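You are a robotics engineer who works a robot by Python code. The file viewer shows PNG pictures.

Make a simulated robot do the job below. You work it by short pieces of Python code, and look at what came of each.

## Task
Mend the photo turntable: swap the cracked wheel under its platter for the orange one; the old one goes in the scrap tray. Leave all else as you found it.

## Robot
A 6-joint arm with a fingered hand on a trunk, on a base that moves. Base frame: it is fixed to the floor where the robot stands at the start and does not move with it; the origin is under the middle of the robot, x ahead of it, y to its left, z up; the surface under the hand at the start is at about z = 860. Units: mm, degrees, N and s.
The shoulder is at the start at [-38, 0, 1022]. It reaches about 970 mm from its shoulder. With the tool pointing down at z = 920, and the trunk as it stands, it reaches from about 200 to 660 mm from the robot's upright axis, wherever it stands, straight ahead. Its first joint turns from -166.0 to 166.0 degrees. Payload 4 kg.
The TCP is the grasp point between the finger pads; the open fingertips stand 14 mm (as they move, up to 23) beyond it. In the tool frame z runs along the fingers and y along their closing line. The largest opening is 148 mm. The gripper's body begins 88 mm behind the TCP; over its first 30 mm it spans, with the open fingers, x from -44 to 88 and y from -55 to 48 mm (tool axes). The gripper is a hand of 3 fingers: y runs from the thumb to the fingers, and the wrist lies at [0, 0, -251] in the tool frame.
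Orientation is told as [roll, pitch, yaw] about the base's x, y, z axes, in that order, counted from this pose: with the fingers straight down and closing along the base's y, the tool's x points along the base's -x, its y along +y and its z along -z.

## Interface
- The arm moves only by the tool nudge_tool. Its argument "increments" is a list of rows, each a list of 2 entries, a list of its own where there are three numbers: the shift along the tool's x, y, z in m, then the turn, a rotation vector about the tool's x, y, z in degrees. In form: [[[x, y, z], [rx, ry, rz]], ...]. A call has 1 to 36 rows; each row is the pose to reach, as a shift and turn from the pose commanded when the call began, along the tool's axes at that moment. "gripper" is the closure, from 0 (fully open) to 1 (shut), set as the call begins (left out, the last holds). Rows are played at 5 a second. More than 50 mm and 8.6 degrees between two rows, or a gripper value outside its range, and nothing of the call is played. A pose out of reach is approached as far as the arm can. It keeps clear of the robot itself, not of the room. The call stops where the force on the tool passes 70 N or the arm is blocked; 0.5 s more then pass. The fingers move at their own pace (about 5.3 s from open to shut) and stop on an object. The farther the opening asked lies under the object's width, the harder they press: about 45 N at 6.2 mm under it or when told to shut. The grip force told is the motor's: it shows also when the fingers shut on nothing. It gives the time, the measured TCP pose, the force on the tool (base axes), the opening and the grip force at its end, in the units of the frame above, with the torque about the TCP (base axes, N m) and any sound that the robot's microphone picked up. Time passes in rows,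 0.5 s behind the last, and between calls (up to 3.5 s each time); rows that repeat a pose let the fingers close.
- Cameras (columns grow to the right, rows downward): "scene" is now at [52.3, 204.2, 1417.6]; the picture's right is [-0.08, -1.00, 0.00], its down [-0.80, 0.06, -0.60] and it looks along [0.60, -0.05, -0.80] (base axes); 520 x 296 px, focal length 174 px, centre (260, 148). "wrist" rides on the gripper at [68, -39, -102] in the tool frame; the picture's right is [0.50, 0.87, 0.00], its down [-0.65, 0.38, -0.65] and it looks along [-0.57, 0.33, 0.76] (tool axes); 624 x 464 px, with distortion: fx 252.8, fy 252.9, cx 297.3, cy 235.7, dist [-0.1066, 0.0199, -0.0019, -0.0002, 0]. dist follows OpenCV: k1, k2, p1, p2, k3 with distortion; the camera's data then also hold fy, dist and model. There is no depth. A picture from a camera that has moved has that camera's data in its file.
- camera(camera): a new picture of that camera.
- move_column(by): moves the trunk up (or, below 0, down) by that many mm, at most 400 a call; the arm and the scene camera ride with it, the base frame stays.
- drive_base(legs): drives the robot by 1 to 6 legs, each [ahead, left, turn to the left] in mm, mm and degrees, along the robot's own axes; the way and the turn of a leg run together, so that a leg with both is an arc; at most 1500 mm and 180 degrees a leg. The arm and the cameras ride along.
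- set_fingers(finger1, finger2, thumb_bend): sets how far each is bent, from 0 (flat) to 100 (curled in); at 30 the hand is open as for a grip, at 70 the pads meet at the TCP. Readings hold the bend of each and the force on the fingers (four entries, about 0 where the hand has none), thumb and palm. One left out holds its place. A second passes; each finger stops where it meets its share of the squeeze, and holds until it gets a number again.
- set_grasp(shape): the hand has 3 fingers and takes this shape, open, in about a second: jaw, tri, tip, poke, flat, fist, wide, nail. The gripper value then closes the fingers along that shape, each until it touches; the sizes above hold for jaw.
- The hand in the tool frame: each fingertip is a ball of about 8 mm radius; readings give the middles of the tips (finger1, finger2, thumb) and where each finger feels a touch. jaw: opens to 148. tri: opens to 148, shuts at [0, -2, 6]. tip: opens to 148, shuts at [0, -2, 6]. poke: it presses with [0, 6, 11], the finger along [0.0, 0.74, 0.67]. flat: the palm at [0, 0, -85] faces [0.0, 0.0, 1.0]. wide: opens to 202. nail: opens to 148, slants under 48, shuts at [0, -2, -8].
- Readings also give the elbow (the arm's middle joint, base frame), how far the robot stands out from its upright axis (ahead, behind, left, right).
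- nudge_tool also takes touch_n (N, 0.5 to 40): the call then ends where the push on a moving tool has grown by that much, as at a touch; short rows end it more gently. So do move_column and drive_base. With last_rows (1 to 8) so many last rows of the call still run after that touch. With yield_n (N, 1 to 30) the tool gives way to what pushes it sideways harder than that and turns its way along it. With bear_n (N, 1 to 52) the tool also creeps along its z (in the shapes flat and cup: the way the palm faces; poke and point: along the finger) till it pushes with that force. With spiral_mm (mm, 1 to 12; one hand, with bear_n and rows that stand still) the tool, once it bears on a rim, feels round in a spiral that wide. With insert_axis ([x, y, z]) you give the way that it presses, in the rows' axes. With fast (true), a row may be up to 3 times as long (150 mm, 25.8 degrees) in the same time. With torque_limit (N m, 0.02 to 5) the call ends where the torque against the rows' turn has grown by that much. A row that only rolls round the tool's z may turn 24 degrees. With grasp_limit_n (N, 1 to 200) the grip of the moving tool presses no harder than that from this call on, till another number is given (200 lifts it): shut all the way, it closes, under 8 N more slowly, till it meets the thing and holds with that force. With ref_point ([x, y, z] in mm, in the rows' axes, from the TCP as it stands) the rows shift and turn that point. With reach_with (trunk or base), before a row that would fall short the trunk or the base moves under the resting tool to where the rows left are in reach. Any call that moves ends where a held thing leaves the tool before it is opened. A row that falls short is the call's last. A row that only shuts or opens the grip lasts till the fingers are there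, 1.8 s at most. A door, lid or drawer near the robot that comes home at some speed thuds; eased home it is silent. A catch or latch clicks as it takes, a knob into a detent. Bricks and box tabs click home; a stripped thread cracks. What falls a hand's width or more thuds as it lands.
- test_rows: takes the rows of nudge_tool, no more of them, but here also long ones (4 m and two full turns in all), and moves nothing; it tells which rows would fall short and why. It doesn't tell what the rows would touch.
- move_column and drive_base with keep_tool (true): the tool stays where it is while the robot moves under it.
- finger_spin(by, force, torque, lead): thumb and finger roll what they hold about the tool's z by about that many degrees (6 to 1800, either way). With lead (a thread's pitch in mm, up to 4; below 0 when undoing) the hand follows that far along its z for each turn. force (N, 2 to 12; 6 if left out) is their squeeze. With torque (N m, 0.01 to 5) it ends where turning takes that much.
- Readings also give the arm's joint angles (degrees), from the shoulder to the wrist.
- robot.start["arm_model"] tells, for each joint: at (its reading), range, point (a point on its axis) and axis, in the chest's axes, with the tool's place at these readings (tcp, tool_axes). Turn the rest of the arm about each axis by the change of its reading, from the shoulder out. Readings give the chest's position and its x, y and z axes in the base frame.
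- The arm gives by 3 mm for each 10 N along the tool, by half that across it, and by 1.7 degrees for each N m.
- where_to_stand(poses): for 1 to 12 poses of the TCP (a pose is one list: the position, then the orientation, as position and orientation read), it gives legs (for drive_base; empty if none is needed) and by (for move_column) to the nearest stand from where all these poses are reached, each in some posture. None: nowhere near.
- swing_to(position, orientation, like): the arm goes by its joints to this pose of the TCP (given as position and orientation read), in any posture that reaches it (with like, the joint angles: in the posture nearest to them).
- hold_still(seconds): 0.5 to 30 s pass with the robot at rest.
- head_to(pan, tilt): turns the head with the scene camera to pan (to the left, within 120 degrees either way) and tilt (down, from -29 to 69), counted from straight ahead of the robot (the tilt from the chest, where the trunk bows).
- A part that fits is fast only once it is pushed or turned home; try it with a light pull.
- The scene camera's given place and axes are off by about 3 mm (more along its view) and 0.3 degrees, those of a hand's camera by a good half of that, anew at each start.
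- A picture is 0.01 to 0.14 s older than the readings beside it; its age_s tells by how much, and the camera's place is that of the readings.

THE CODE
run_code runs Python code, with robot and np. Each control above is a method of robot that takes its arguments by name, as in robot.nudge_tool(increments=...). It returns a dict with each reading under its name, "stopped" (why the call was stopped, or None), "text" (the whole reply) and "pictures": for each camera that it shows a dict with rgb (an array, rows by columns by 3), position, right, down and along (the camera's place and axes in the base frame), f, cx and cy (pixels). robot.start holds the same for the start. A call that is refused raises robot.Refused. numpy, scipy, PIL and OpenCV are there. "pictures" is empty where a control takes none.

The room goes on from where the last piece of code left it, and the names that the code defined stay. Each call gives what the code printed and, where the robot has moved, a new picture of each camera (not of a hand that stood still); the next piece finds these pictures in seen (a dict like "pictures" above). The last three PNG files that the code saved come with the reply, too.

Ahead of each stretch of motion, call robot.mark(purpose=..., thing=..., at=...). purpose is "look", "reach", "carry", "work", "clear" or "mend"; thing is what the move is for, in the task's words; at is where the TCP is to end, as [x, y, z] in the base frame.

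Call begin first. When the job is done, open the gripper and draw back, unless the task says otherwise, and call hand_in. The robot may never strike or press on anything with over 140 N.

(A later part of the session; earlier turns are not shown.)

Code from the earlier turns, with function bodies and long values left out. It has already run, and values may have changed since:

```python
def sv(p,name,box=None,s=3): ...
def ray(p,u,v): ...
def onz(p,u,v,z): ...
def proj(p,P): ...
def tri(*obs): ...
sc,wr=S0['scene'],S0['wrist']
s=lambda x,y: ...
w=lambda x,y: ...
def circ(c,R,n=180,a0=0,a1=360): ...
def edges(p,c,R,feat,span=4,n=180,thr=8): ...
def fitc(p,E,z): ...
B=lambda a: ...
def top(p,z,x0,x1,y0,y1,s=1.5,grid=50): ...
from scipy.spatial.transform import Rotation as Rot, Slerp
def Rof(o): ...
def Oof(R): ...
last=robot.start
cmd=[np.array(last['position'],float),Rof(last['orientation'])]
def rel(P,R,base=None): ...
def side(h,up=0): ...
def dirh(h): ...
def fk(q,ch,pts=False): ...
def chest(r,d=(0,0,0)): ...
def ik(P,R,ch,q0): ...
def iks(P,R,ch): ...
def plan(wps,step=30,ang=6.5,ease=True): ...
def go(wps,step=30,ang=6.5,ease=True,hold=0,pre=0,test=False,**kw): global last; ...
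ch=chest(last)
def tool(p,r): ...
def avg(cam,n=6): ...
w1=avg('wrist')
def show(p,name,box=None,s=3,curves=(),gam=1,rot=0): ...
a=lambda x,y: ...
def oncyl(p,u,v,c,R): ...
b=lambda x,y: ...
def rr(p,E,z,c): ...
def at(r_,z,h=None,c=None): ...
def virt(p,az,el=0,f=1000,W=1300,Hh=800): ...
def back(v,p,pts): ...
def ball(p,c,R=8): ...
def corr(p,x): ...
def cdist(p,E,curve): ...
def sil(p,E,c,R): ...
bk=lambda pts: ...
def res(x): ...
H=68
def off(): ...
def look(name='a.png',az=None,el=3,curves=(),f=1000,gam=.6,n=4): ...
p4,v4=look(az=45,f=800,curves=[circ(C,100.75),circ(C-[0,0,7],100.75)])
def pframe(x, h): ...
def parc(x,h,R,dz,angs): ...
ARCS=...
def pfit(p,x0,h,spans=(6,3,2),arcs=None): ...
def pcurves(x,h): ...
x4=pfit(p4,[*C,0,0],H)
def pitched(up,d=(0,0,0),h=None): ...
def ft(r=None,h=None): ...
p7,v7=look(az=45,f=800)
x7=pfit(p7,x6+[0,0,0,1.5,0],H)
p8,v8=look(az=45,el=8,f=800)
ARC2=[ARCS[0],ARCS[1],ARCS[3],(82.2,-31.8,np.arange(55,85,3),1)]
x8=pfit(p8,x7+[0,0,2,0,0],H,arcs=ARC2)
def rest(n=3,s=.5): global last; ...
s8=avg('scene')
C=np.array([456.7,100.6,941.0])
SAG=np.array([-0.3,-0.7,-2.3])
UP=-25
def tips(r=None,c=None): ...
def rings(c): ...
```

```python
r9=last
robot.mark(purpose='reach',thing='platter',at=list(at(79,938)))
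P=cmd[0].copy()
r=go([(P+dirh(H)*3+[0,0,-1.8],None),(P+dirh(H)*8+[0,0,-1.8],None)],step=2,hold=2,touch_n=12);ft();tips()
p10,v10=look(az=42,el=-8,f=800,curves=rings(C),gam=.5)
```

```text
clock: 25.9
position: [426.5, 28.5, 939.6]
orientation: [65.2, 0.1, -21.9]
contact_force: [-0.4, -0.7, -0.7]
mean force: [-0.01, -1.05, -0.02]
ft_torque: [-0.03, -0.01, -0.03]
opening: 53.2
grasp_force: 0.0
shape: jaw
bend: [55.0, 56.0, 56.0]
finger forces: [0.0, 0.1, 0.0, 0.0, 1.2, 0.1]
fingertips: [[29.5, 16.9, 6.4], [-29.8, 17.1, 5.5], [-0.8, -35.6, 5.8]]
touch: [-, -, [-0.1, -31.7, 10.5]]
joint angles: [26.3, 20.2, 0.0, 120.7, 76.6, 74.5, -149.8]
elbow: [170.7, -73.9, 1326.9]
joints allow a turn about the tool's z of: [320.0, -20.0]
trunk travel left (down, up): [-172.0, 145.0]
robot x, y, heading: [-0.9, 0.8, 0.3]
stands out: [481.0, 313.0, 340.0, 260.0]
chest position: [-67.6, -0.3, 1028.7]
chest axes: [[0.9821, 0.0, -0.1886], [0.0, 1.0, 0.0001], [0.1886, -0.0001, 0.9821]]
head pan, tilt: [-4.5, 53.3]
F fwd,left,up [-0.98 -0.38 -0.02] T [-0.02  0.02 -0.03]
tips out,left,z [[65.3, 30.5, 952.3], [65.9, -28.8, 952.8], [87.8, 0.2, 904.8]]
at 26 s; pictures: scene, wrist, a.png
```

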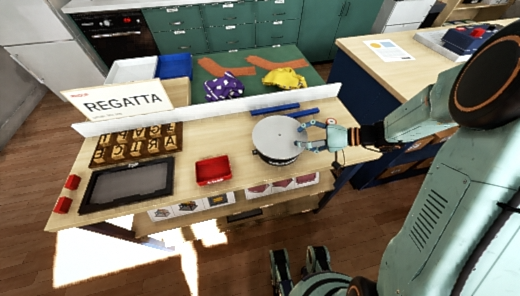

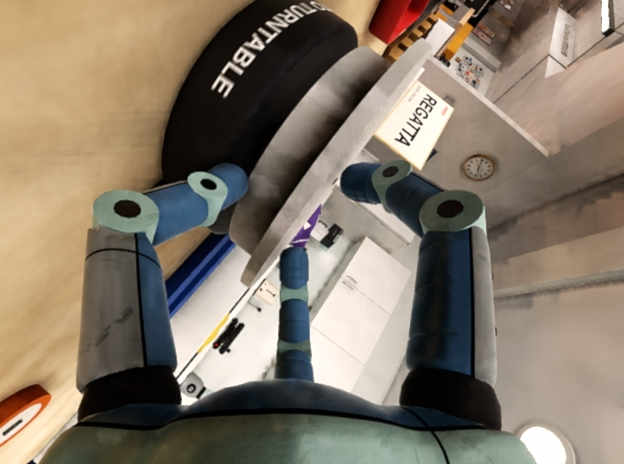

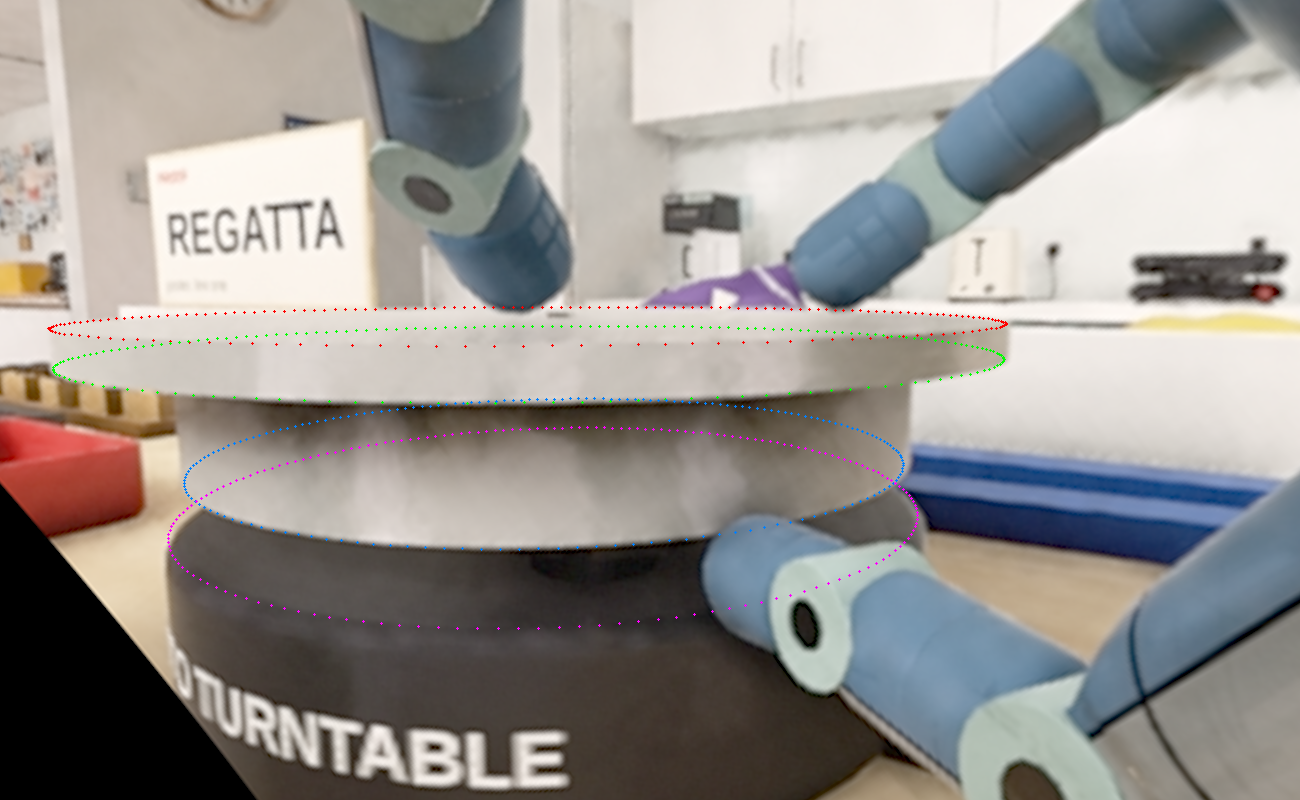

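```python
P=cmd[0].copy()
r=go([(P+[0,0,-1.6],None),(P+dirh(H)*2.2+[0,0,-1.6],None)],step=1.2,ease=False,hold=3,touch_n=14);ft();tips()
p10,v10=look(az=42,el=-8,f=800,curves=rings(C),gam=.5)
```

```text
clock: 27.5
position: [427.3, 29.5, 937.6]
orientation: [65.2, 0.2, -21.8]
contact_force: [-2.2, -2.6, 2.8]
mean force: [-1.31, -3.33, 1.72]
ft_torque: [-0.14, 0.08, 0.02]
opening: 52.4
grasp_force: 0.1
shape: jaw
bend: [55.0, 56.0, 56.0]
finger forces: [0.0, 0.0, 0.0, 0.0, 5.7, 0.0]
fingertips: [[29.5, 16.9, 6.4], [-29.8, 17.1, 5.5], [-0.3, -33.4, 5.5]]
touch: [-, -, [0.2, -35.3, 8.3]]
joint angles: [26.1, 20.3, 0.0, 120.7, 76.7, 74.2, -149.7]
elbow: [171.1, -71.5, 1323.9]
joints allow a turn about the tool's z of: [320.0, -20.0]
trunk travel left (down, up): [-172.0, 145.0]
robot x, y, heading: [-0.9, 0.8, 0.3]
stands out: [481.0, 314.0, 340.0, 260.0]
chest position: [-67.9, -0.5, 1028.7]
chest axes: [[0.9821, 0.0001, -0.1883], [0.0, 1.0, 0.0003], [0.1883, -0.0003, 0.9821]]
head pan, tilt: [-4.5, 53.3]
F fwd,left,up [-3.58 -0.03  1.72] T [0.02 0.16 0.02]
tips out,left,z [[64.1, 30.1, 950.4], [64.7, -29.2, 950.7], [86.0, 0.4, 905.0]]
at 28 s; pictures: scene, wrist, a.png
```

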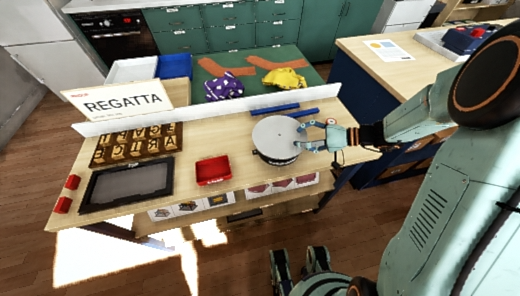

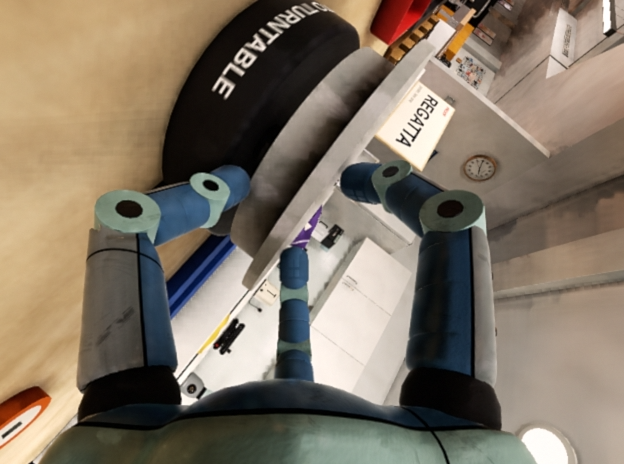

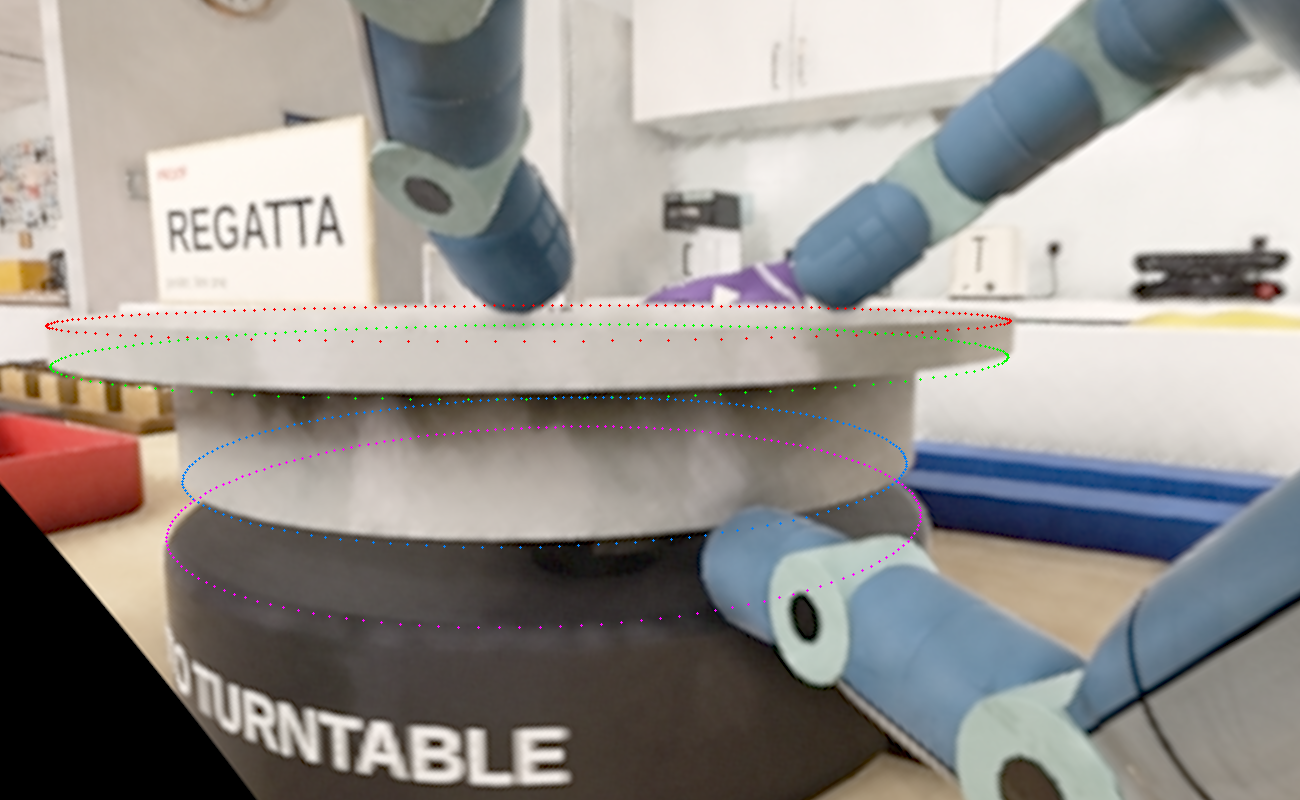

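```python
GP=np.array([0,-34,6.]);UP=-19
r=go([pitched(UP,dirh(H)*1.2+[0,0,.4])],step=3,ang=2,ease=False);ft();tips()
r=go([],pre=5,gripper=1.0);ft();tips()
p11,v11=look(az=42,el=-8,f=800,curves=rings(C),gam=.5)
```

```text
clock: 28.5
position: [428.1, 27.5, 938.4]
orientation: [70.9, 0.2, -22.0]
contact_force: [-0.6, -2.4, 2.6]
ft_torque: [-0.12, 0.07, 0.01]
opening: 52.4
grasp_force: 0.0
shape: jaw
bend: [55.0, 56.0, 56.0]
finger forces: [0.1, 0.1, 0.0, 0.0, 5.0, 0.1]
fingertips: [[29.5, 16.9, 6.4], [-29.8, 17.1, 5.5], [0.7, -34.5, 6.8]]
touch: [-, -, [0.6, -38.0, 9.4]]
joint angles: [27.4, 23.4, 0.0, 120.7, 79.3, 79.4, -153.8]
elbow: [185.0, -87.3, 1312.9]
joints allow a turn about the tool's z of: [320.0, -10.0]
trunk travel left (down, up): [-172.0, 145.0]
robot x, y, heading: [-0.9, 0.8, 0.3]
stands out: [479.0, 313.0, 340.0, 260.0]
chest position: [-67.7, -0.5, 1028.7]
chest axes: [[0.9821, 0.0001, -0.1884], [0.0, 1.0, 0.0003], [0.1884, -0.0003, 0.9821]]
head pan, tilt: [-4.5, 53.3]
F fwd,left,up [-2.45 -0.34  2.6 ] T [0.02 0.14 0.01]
tips out,left,z [[66.9, 28.6, 952.4], [67.7, -30.7, 952.7], [83.4, -0.0, 903.6]]
clock: 32.0
position: [427.5, 28.7, 941.0]
orientation: [72.3, 0.2, -22.0]
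contact_force: [0.1, 0.8, 6.3]
mean force: [0.01, -0.6, 4.67]
ft_torque: [0.67, -0.17, -0.05]
opening: 31.8
grasp_force: 45.0
shape: jaw
bend: [70.0, 71.0, 56.0]
finger forces: [0.0, 0.1, 0.1, 0.0, 41.8, 0.0]
fingertips: [[7.9, 9.5, 2.8], [-1.8, 9.9, 4.1], [0.2, -32.8, 5.5]]
touch: [-, -, [-0.3, -28.3, 4.8]]
joint angles: [27.4, 24.0, 0.0, 120.7, 80.1, 80.7, -154.3]
elbow: [186.9, -87.9, 1312.0]
joints allow a turn about the tool's z of: [320.0, -10.0]
trunk travel left (down, up): [-172.0, 145.0]
robot x, y, heading: [-0.9, 0.8, 0.3]
stands out: [463.0, 314.0, 340.0, 260.0]
chest position: [-67.9, -0.2, 1028.7]
chest axes: [[0.9821, 0.0, -0.1883], [0.0, 1.0, 0.0], [0.1883, 0.0, 0.9821]]
head pan, tilt: [-4.5, 53.3]
F fwd,left,up [-0.55 -0.23  4.67] T [ 0.09 -0.68 -0.05]
tips out,left,z [[72.0, 8.0, 949.2], [70.7, -1.7, 949.2], [82.3, 0.5, 908.1]]
at 32 s; pictures: scene, wrist, a.png
```

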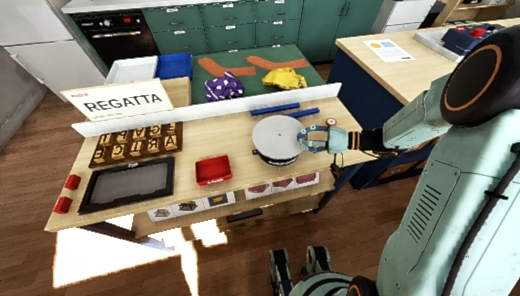

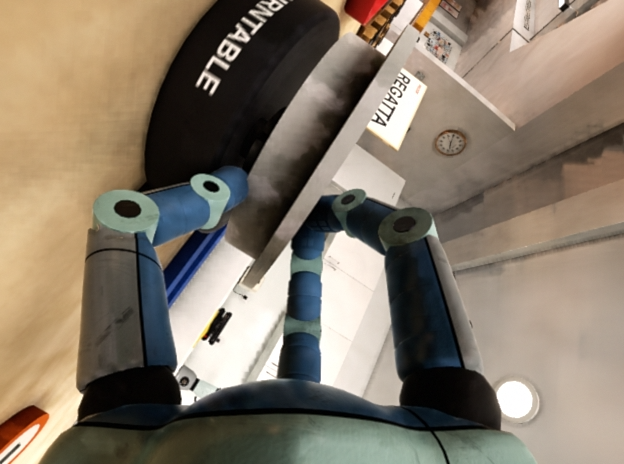

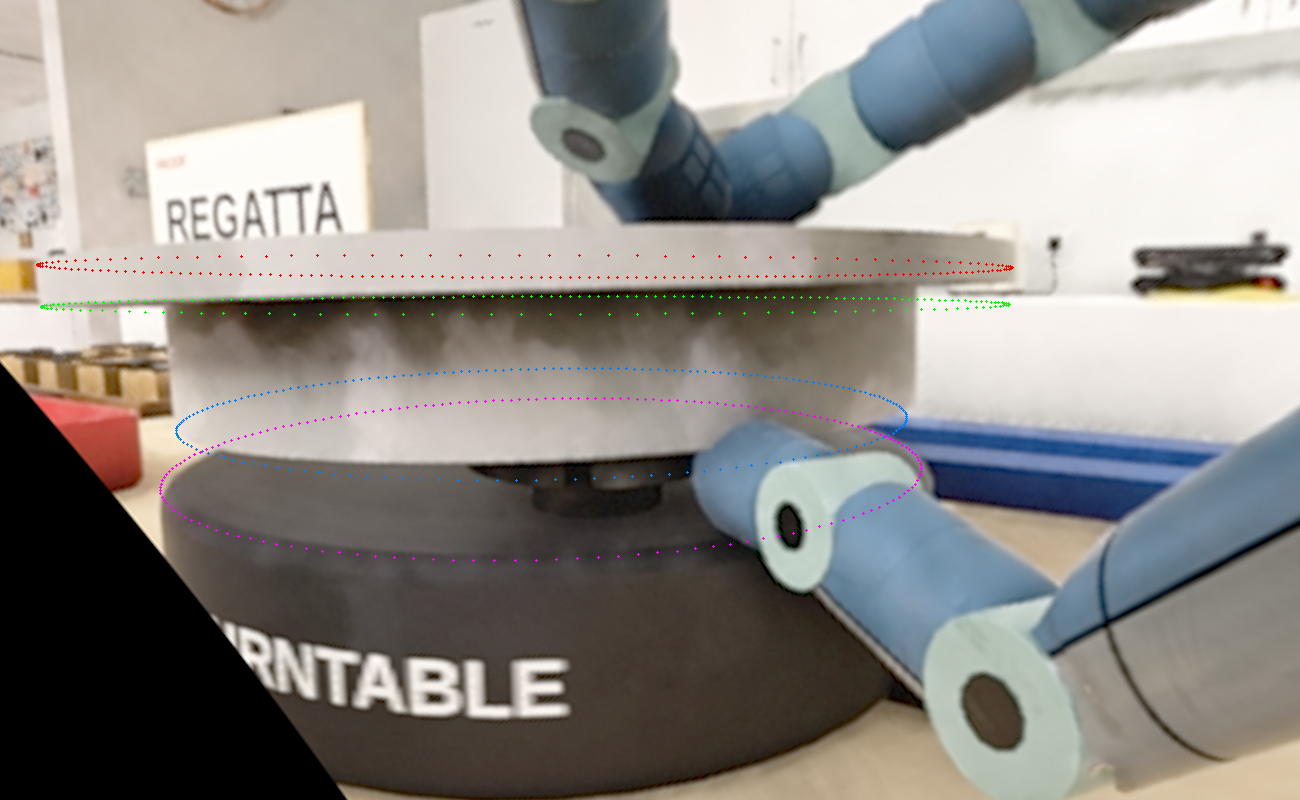

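```python
GP=np.array([0,-12,4.5]);UP=-12.5
robot.mark(purpose='carry',thing='platter',at=list(cmd[0]+[0,0,55]))
r=go([pitched(UP)],step=3,ang=1.5,ease=False,hold=4);ft();tips()
p12,v12=look(az=42,el=-4,f=800,curves=rings(C),gam=.5)
```

```text
clock: 33.9
position: [426.8, 28.5, 939.0]
orientation: [78.0, 0.1, -22.1]
contact_force: [1.3, 1.7, 1.7]
mean force: [0.58, 1.86, 2.6]
ft_torque: [0.27, -0.02, -0.05]
opening: 32.0
grasp_force: 44.9
shape: jaw
bend: [70.0, 71.0, 56.0]
finger forces: [0.1, 0.1, 0.0, 0.1, 41.3, 0.0]
fingertips: [[7.9, 9.5, 2.8], [-1.8, 9.9, 4.1], [0.4, -31.1, 4.6]]
touch: [-, -, [0.0, -27.8, 3.3]]
joint angles: [28.2, 27.7, 0.0, 120.3, 82.2, 85.8, -158.1]
elbow: [199.8, -98.7, 1296.0]
joints allow a turn about the tool's z of: [330.0, -10.0]
trunk travel left (down, up): [-172.0, 145.0]
robot x, y, heading: [-0.9, 0.8, 0.3]
stands out: [461.0, 313.0, 340.0, 260.0]
chest position: [-67.6, -0.0, 1028.7]
chest axes: [[0.9821, 0.0, -0.1885], [0.0, 1.0, -0.0002], [0.1885, 0.0002, 0.9821]]
head pan, tilt: [-4.5, 53.3]
F fwd,left,up [1.94 0.16 2.6 ] T [ 0.08 -0.26 -0.05]
tips out,left,z [[73.3, 8.6, 947.7], [72.0, -1.1, 947.8], [80.0, 1.2, 907.6]]
at 34 s; pictures: scene, wrist, a.png
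```

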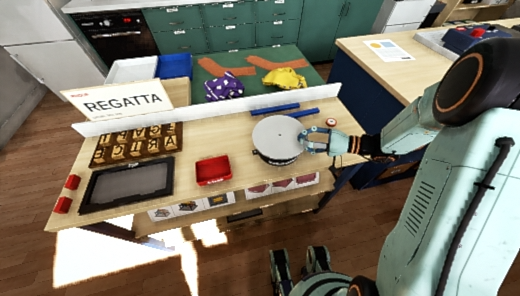

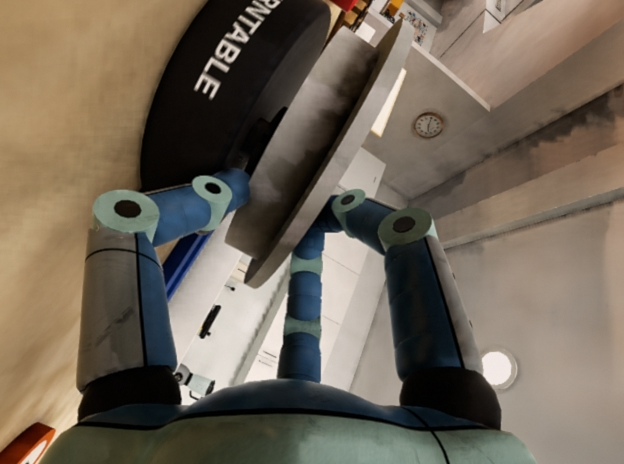

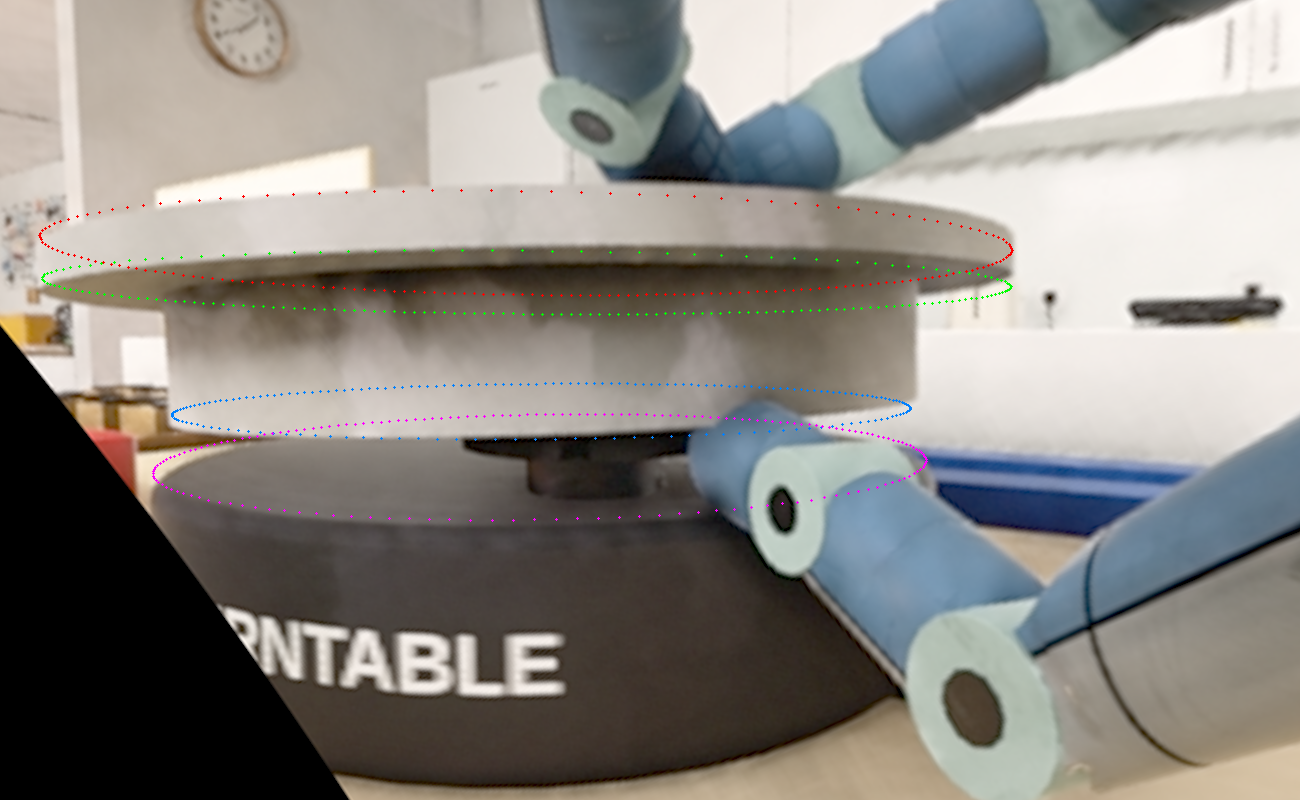

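```python
ARC3=[(100.75,-7,np.arange(104,222,3),-1),(82.2,-31.8,np.arange(100,166,3),-1),(100.75,-7,np.r_[np.arange(230,250,3),np.arange(68,88,3)],1)]
pfit(p4,x4,H,arcs=ARC3)
x12=pfit(p12,[457,100.8,941.5,-.8,-2],H,arcs=ARC3)
RL=0
def side(h,up=0,rl=0): return Rot.from_rotvec(dirh(h)*np.radians(rl)).as_matrix()@Rof([90+up,0,h-90])
def pitched(up,d=(0,0,0),h=None):
    R=side(H if h is None else h,up,RL); return (cmd[0]+cmd[1]@GP-R@GP+d,R)
UP=-6.5;RL=3
r=go([pitched(UP,dirh(H)*.5+[0,0,1.5])],step=3,ang=1.5,ease=False,hold=4);ft();tips()
p13,v13=look(az=42,el=-2,f=800)
x13=pfit(p13,[457,100.8,943,0,0],H,arcs=ARC3); show(v13,'a.png',None,1,pcurves(x13,H),gam=.45)
```

```text
platter [456.92 100.81 941.69   0.4   -0.22] 74 0.14
platter [456.58 101.08 940.86  -0.96  -1.25] 75 0.11
clock: 35.8
position: [429.5, 27.0, 939.4]
orientation: [83.6, 2.8, -21.8]
contact_force: [2.8, 2.6, -2.5]
mean force: [4.08, 2.17, -1.91]
ft_torque: [-0.02, -0.09, 0.05]
opening: 32.0
grasp_force: 45.1
shape: jaw
bend: [70.0, 71.0, 55.0]
finger forces: [0.0, 0.1, 0.0, 0.0, 57.7, 0.0]
fingertips: [[6.9, 9.2, 2.9], [-1.8, 8.6, 4.1], [0.4, -31.1, 4.6]]
touch: [-, -, [0.8, -28.8, 2.5]]
joint angles: [28.4, 31.4, 0.0, 119.1, 83.6, 91.0, -158.0]
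elbow: [211.4, -106.9, 1279.0]
joints allow a turn about the tool's z of: [330.0, -10.0]
trunk travel left (down, up): [-172.0, 145.0]
robot x, y, heading: [-0.9, 0.8, 0.3]
stands out: [463.0, 313.0, 340.0, 261.0]
chest position: [-67.1, -0.0, 1028.7]
chest axes: [[0.982, 0.0, -0.1891], [0.0, 1.0, -0.0002], [0.1891, 0.0002, 0.982]]
head pan, tilt: [-4.5, 53.3]
F fwd,left,up [ 3.54 -2.97 -1.91] T [-0.09 -0.02  0.05]
tips out,left,z [[74.5, 4.1, 948.5], [73.4, -4.5, 947.4], [77.3, -0.4, 908.0]]
platter [456.62 100.81 942.45  -1.     0.07] 71 0.11
at 36 s; pictures: scene, wrist, a.png
```

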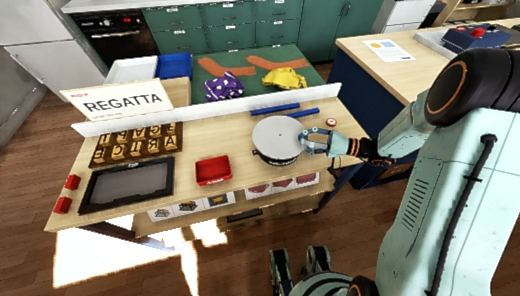

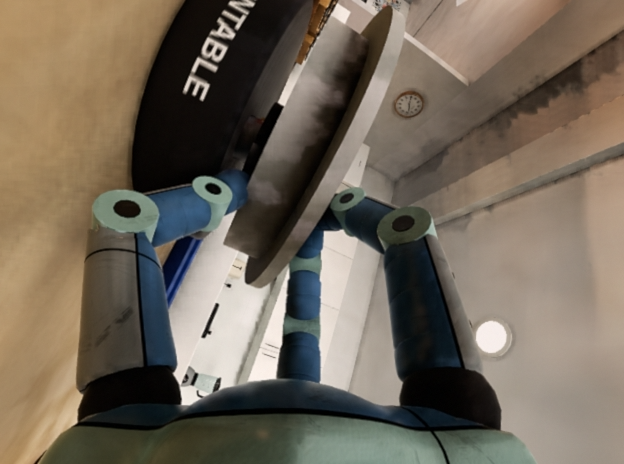

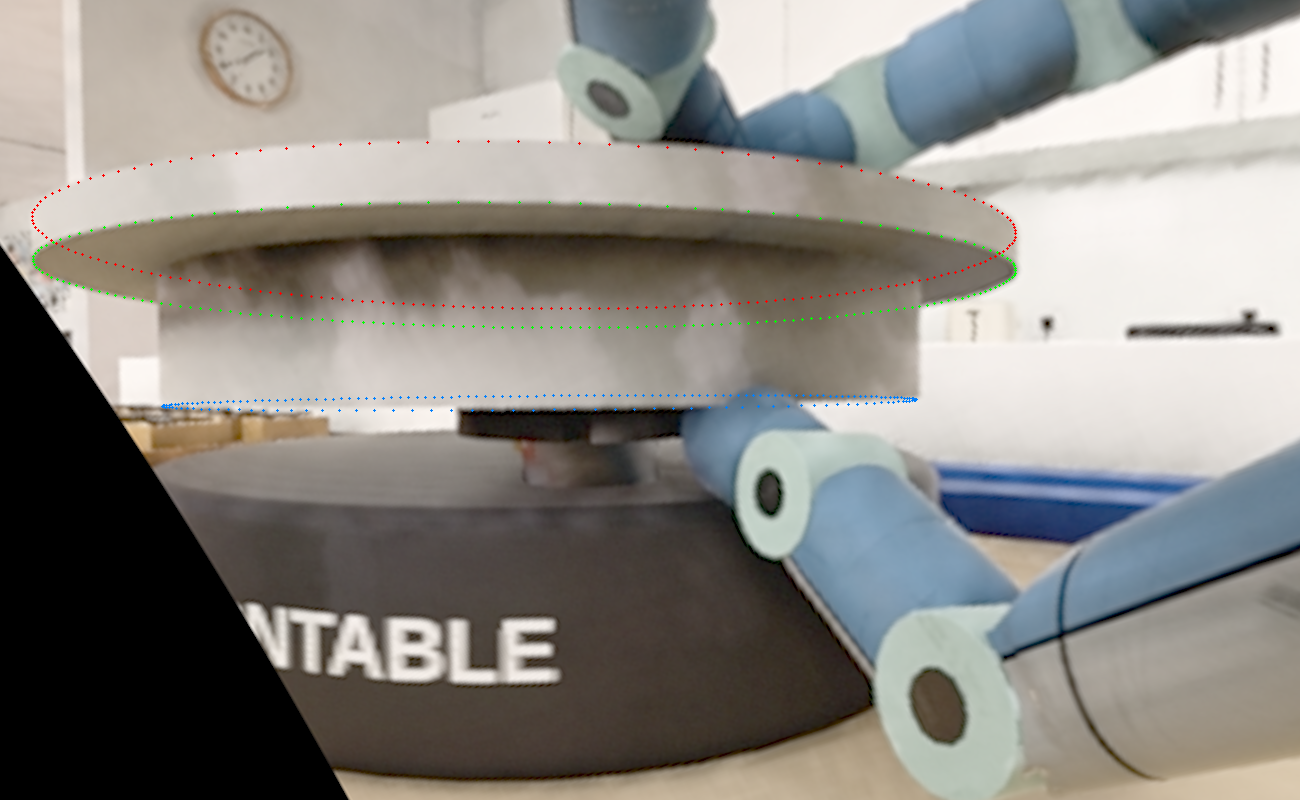

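```python
GP=np.array([0,-32,5.]);UP=2.5;RL=2.5
robot.mark(purpose='mend',thing='platter',at=list(at(88,940)))
r=go([pitched(UP,-dirh(H)*4.3+[0,0,-.7])],step=3,ang=2,pre=3,hold=2,gripper=1.0,grasp_limit_n=1.5,touch_n=15);ft();tips()
p14,v14=look(az=42,el=0,f=800)
x14=pfit(p14,[457,100.8,942.5,-1,0],H,arcs=ARC3); show(v14,'a.png',None,1,pcurves(x14,H),gam=.45)
```

```text
clock: 38.2
position: [424.9, 18.2, 938.5]
orientation: [92.5, 2.2, -22.0]
contact_force: [2.6, 3.7, 7.4]
mean force: [2.51, 3.55, 8.04]
ft_torque: [-0.01, -0.05, -0.01]
opening: 30.9
grasp_force: 1.6
shape: jaw
bend: [66.0, 68.0, 56.0]
finger forces: [2.0, 4.1, 0.0, 0.0, 16.7, 0.1]
fingertips: [[12.2, 11.5, 4.9], [-6.0, 9.6, 7.3], [-0.2, -32.1, 4.9]]
touch: [[11.7, 4.0, 4.8], [-5.0, 4.4, 6.2], [-0.7, -35.0, 3.8]]
joint angles: [29.4, 37.1, 0.0, 118.2, 85.4, 99.4, -163.0]
elbow: [233.1, -128.4, 1253.5]
joints allow a turn about the tool's z of: [330.0, -10.0]
trunk travel left (down, up): [-172.0, 145.0]
robot x, y, heading: [-0.9, 0.8, 0.3]
stands out: [458.0, 313.0, 341.0, 268.0]
chest position: [-67.7, 0.1, 1028.7]
chest axes: [[0.9821, 0.0, -0.1884], [0.0, 1.0, -0.0003], [0.1884, 0.0003, 0.9821]]
head pan, tilt: [-4.5, 53.3]
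F fwd,left,up [ 4.23 -1.    8.04] T [-0.05 -0.01 -0.01]
tips out,left,z [[83.9, 10.4, 950.7], [81.4, -7.8, 948.2], [82.0, -0.4, 906.7]]
platter [457.17 100.04 942.61  -1.79   0.76] 73 0.17
at 38 s; pictures: scene, wrist, a.png
```

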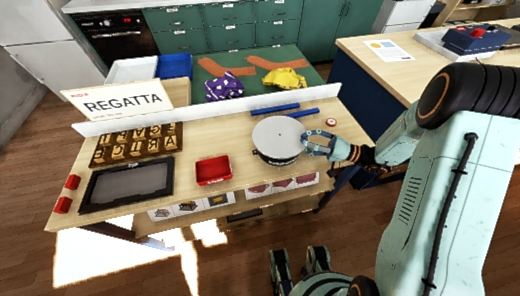

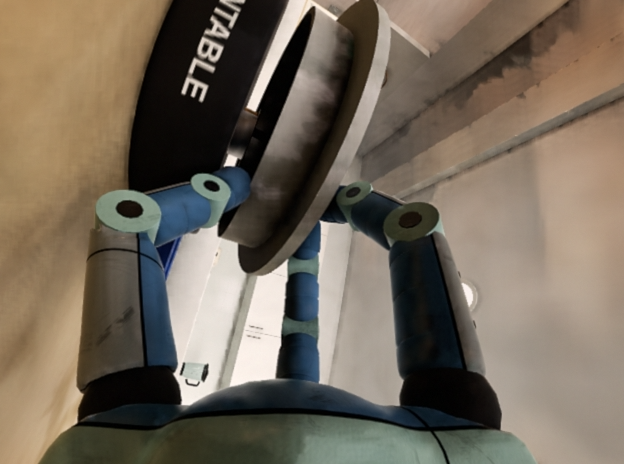

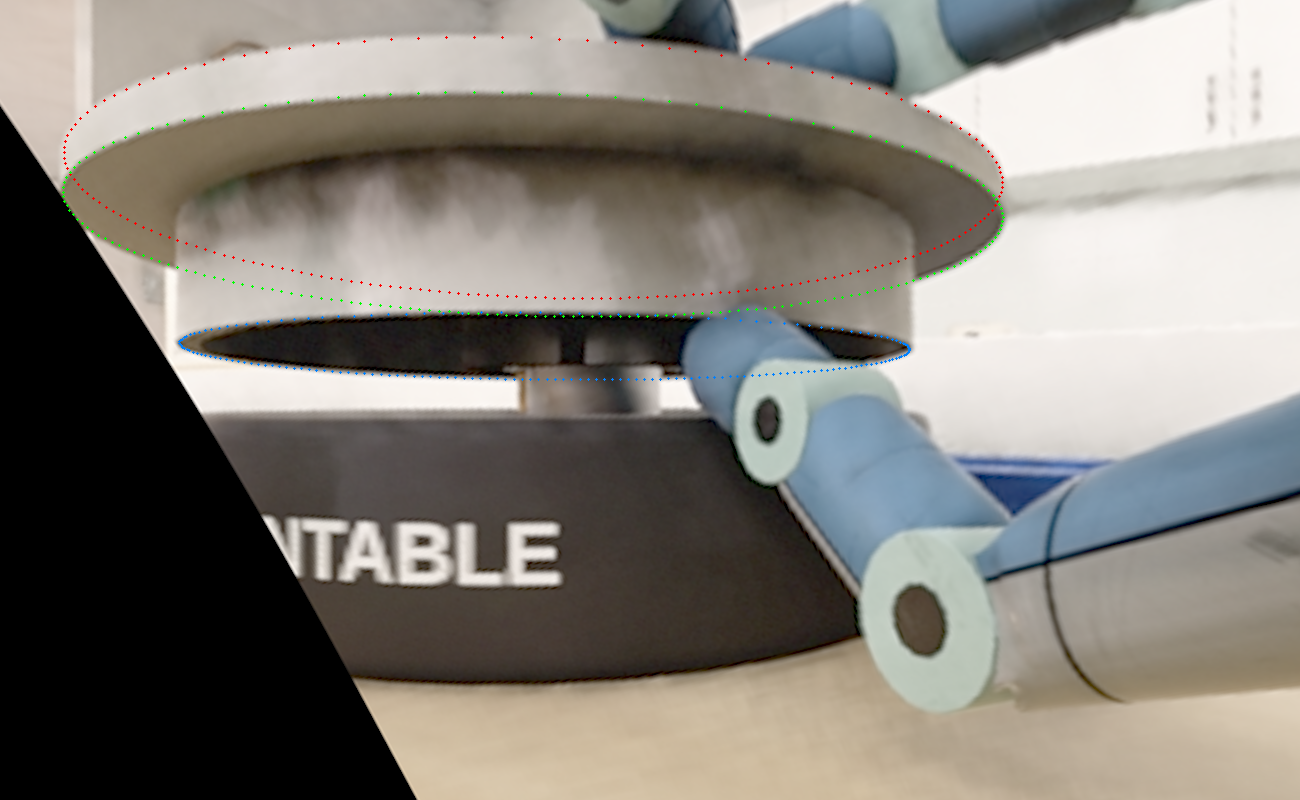

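```python
GP=np.array([0,-12,4.5])
robot.mark(purpose='carry',thing='platter',at=list(cmd[0]+[0,0,55]))
r=go([pitched(UP,dirh(H)*1.2+[0,0,2.2])],step=1,pre=3,hold=5,gripper=1.0,grasp_limit_n=200);ft();tips()
p15,v15=look(az=42,el=0,f=800)
x15=pfit(p15,[457,100.8,943,-1,0],H,arcs=ARC3); show(v15,'a.png',None,1,pcurves(x15,H),gam=.45)
```

```text
clock: 40.7
position: [424.3, 19.2, 938.2]
orientation: [92.3, 2.4, -22.1]
contact_force: [2.5, 2.6, -2.4]
mean force: [1.72, 3.08, -2.04]
ft_torque: [-0.08, 0.05, -0.03]
opening: 30.1
grasp_force: 44.6
shape: jaw
bend: [70.0, 71.0, 56.0]
finger forces: [0.0, 0.0, 0.0, 0.0, 47.4, 0.0]
fingertips: [[6.6, 8.2, 2.7], [-1.8, 9.2, 4.6], [0.1, -31.0, 5.1]]
touch: [-, -, [0.4, -27.2, 5.1]]
joint angles: [29.3, 36.9, 0.0, 118.4, 85.5, 99.0, -163.0]
elbow: [234.1, -124.8, 1250.3]
joints allow a turn about the tool's z of: [330.0, -10.0]
trunk travel left (down, up): [-172.0, 145.0]
robot x, y, heading: [-0.9, 0.8, 0.3]
stands out: [456.0, 313.0, 341.0, 267.0]
chest position: [-67.3, 0.1, 1028.7]
chest axes: [[0.982, 0.0, -0.1889], [0.0, 1.0, -0.0003], [0.1889, 0.0003, 0.982]]
head pan, tilt: [-4.5, 53.3]
F fwd,left,up [ 3.5  -0.44 -2.04] T [ 0.02  0.09 -0.03]
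tips out,left,z [[85.2, 5.8, 946.8], [83.4, -2.7, 947.5], [81.3, 0.9, 907.5]]
platter [456.52  99.93 943.55  -0.92  -1.09] 71 0.11
at 41 s; pictures: scene, wrist, a.png
```

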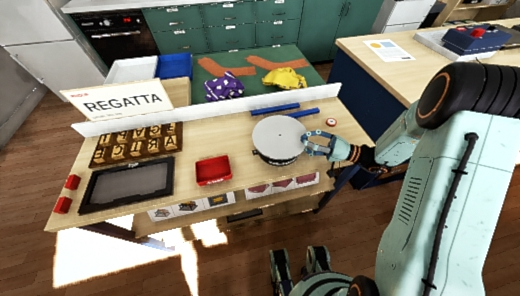

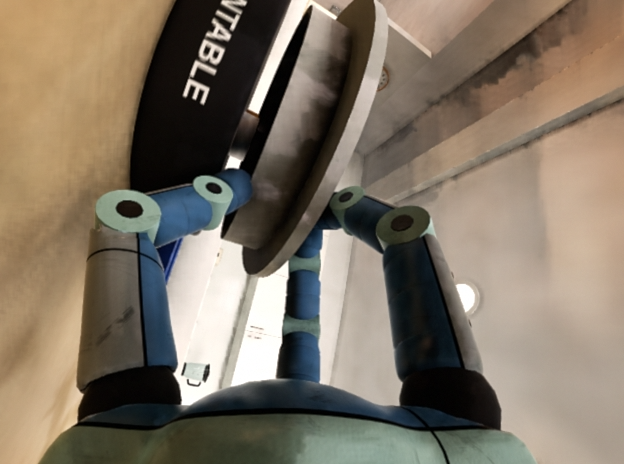

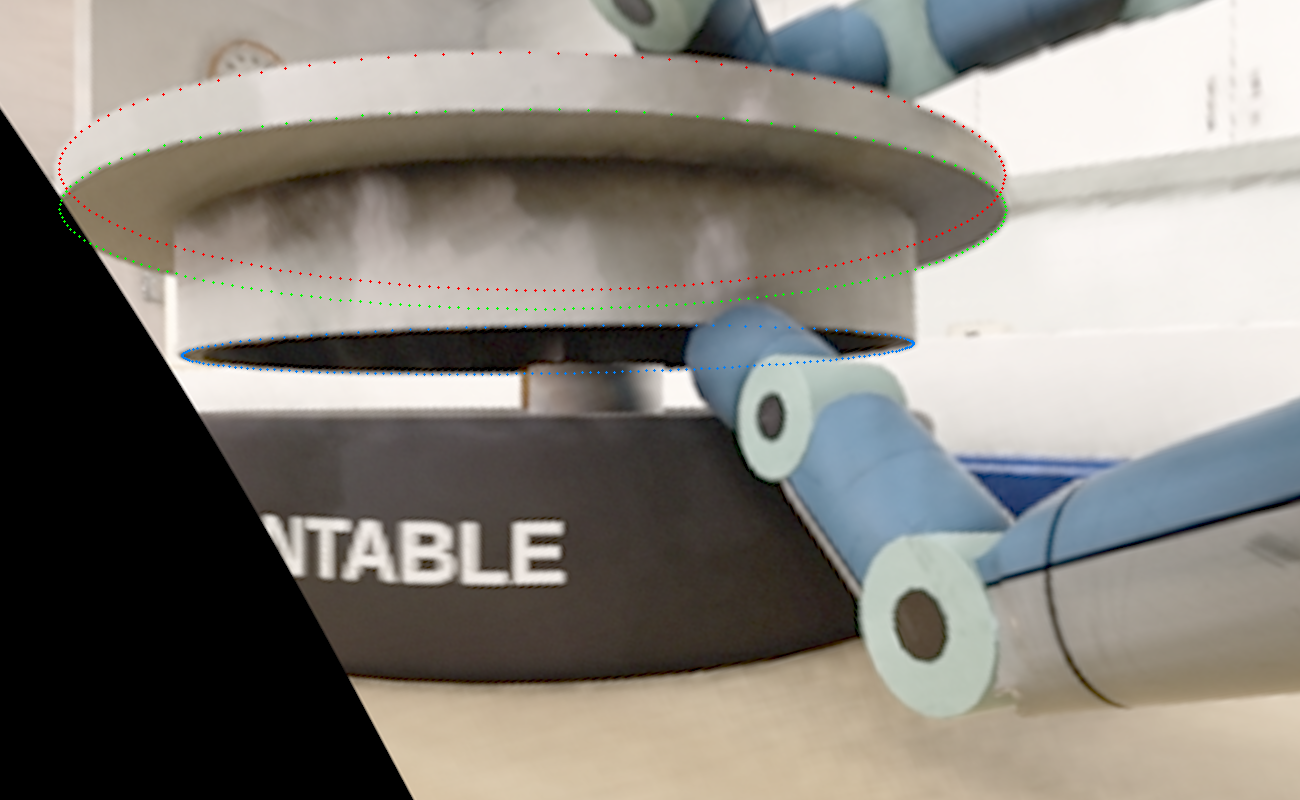

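```python
UP=3.7;RL=3.0
P1,R1=pitched(UP,dirh(H)*1.8+[0,0,1])
r=go([(P1,R1),(P1+[0,0,8],None)],step=1.5,ang=.7,hold=3,touch_n=7);ft();tips()
p16,v16=look(az=42,el=0,f=800)
x16=pfit(p16,[457,100.8,last['position'][2]+5.5,-0.5,0],H,arcs=ARC3); show(v16,'a.png',None,1,pcurves(x16,H),gam=.45)
```

```text
clock: 42.5
position: [425.1, 19.2, 941.6]
orientation: [92.9, 3.0, -22.1]
contact_force: [0.7, 0.4, -2.7]
ft_torque: [-0.23, 0.03, 0.01]
opening: 31.7
grasp_force: 44.9
shape: jaw
bend: [71.0, 72.0, 55.0]
finger forces: [0.0, 0.0, 0.0, 0.0, 48.7, 0.1]
fingertips: [[6.8, 5.9, 3.2], [-2.0, 6.5, 4.7], [0.1, -32.8, 5.2]]
touch: [-, -, [0.0, -30.2, 4.9]]
joint angles: [29.2, 36.9, 0.0, 118.4, 85.8, 99.5, -162.3]
elbow: [231.9, -127.3, 1251.3]
joints allow a turn about the tool's z of: [330.0, -10.0]
trunk travel left (down, up): [-172.0, 145.0]
robot x, y, heading: [-0.9, 0.8, 0.3]
stands out: [457.0, 313.0, 340.0, 266.0]
chest position: [-67.3, -0.2, 1028.8]
chest axes: [[0.982, 0.0, -0.1888], [0.0, 1.0, 0.0], [0.1888, 0.0, 0.982]]
head pan, tilt: [-4.5, 53.3]
stopped in row 7: the force on the tool changed by as much as was asked; the commanded pose now lies on the row's line, as far along as the tool got
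F fwd,left,up [ 0.63 -0.5  -2.7 ] T [-0.06  0.22  0.01]
tips out,left,z [[84.4, 5.3, 948.0], [82.9, -3.6, 948.2], [80.5, 0.6, 909.2]]
platter [519.53 116.3  981.12   9.63  11.02] 24 0.42
at 43 s; pictures: scene, wrist, a.png
```

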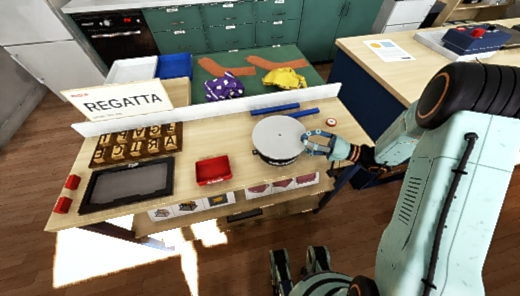

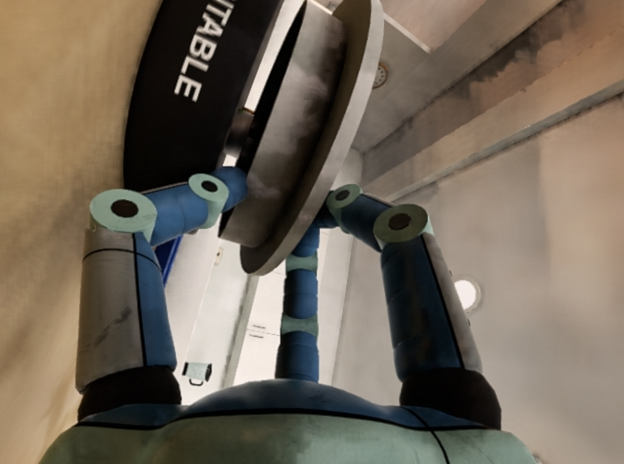

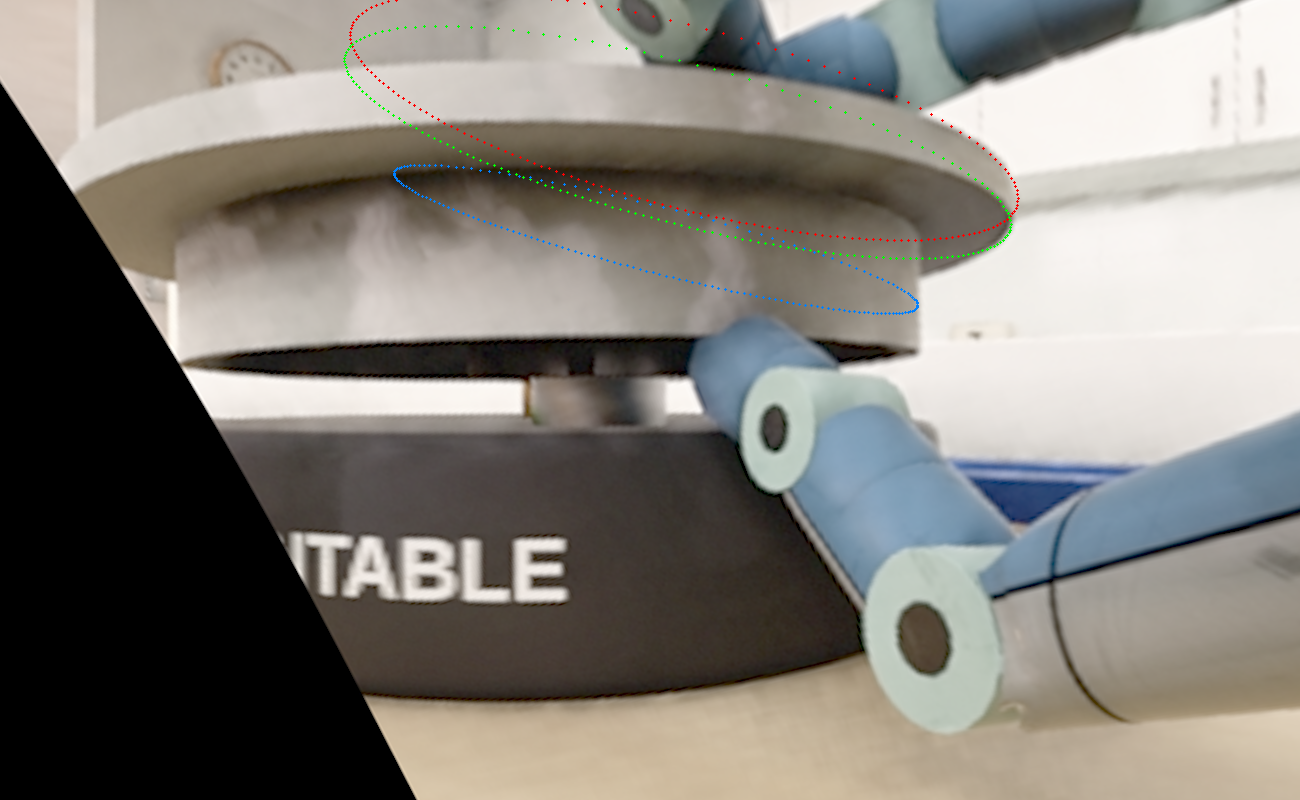

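```python
cmd[:]=[np.r_[P1[:2],last['position'][2]+2.8],R1.copy()]
x16=pfit(p16,x15,H,arcs=ARC3); show(v16,'a.png',(350,250,950,520),2,gam=.35)
show(wr,'b.png',(272,33,312,73),20)
show(w1,'c.png',(261,87,301,127),20)
print(P1,cmd[0])
```

```text
platter [457.02 101.45 942.23  -1.03  -0.8 ] 67 0.1
[424.82  20.48 942.45] [424.82  20.48 944.4 ]
at 43 s; pictures: a.png, b.png, c.png
```

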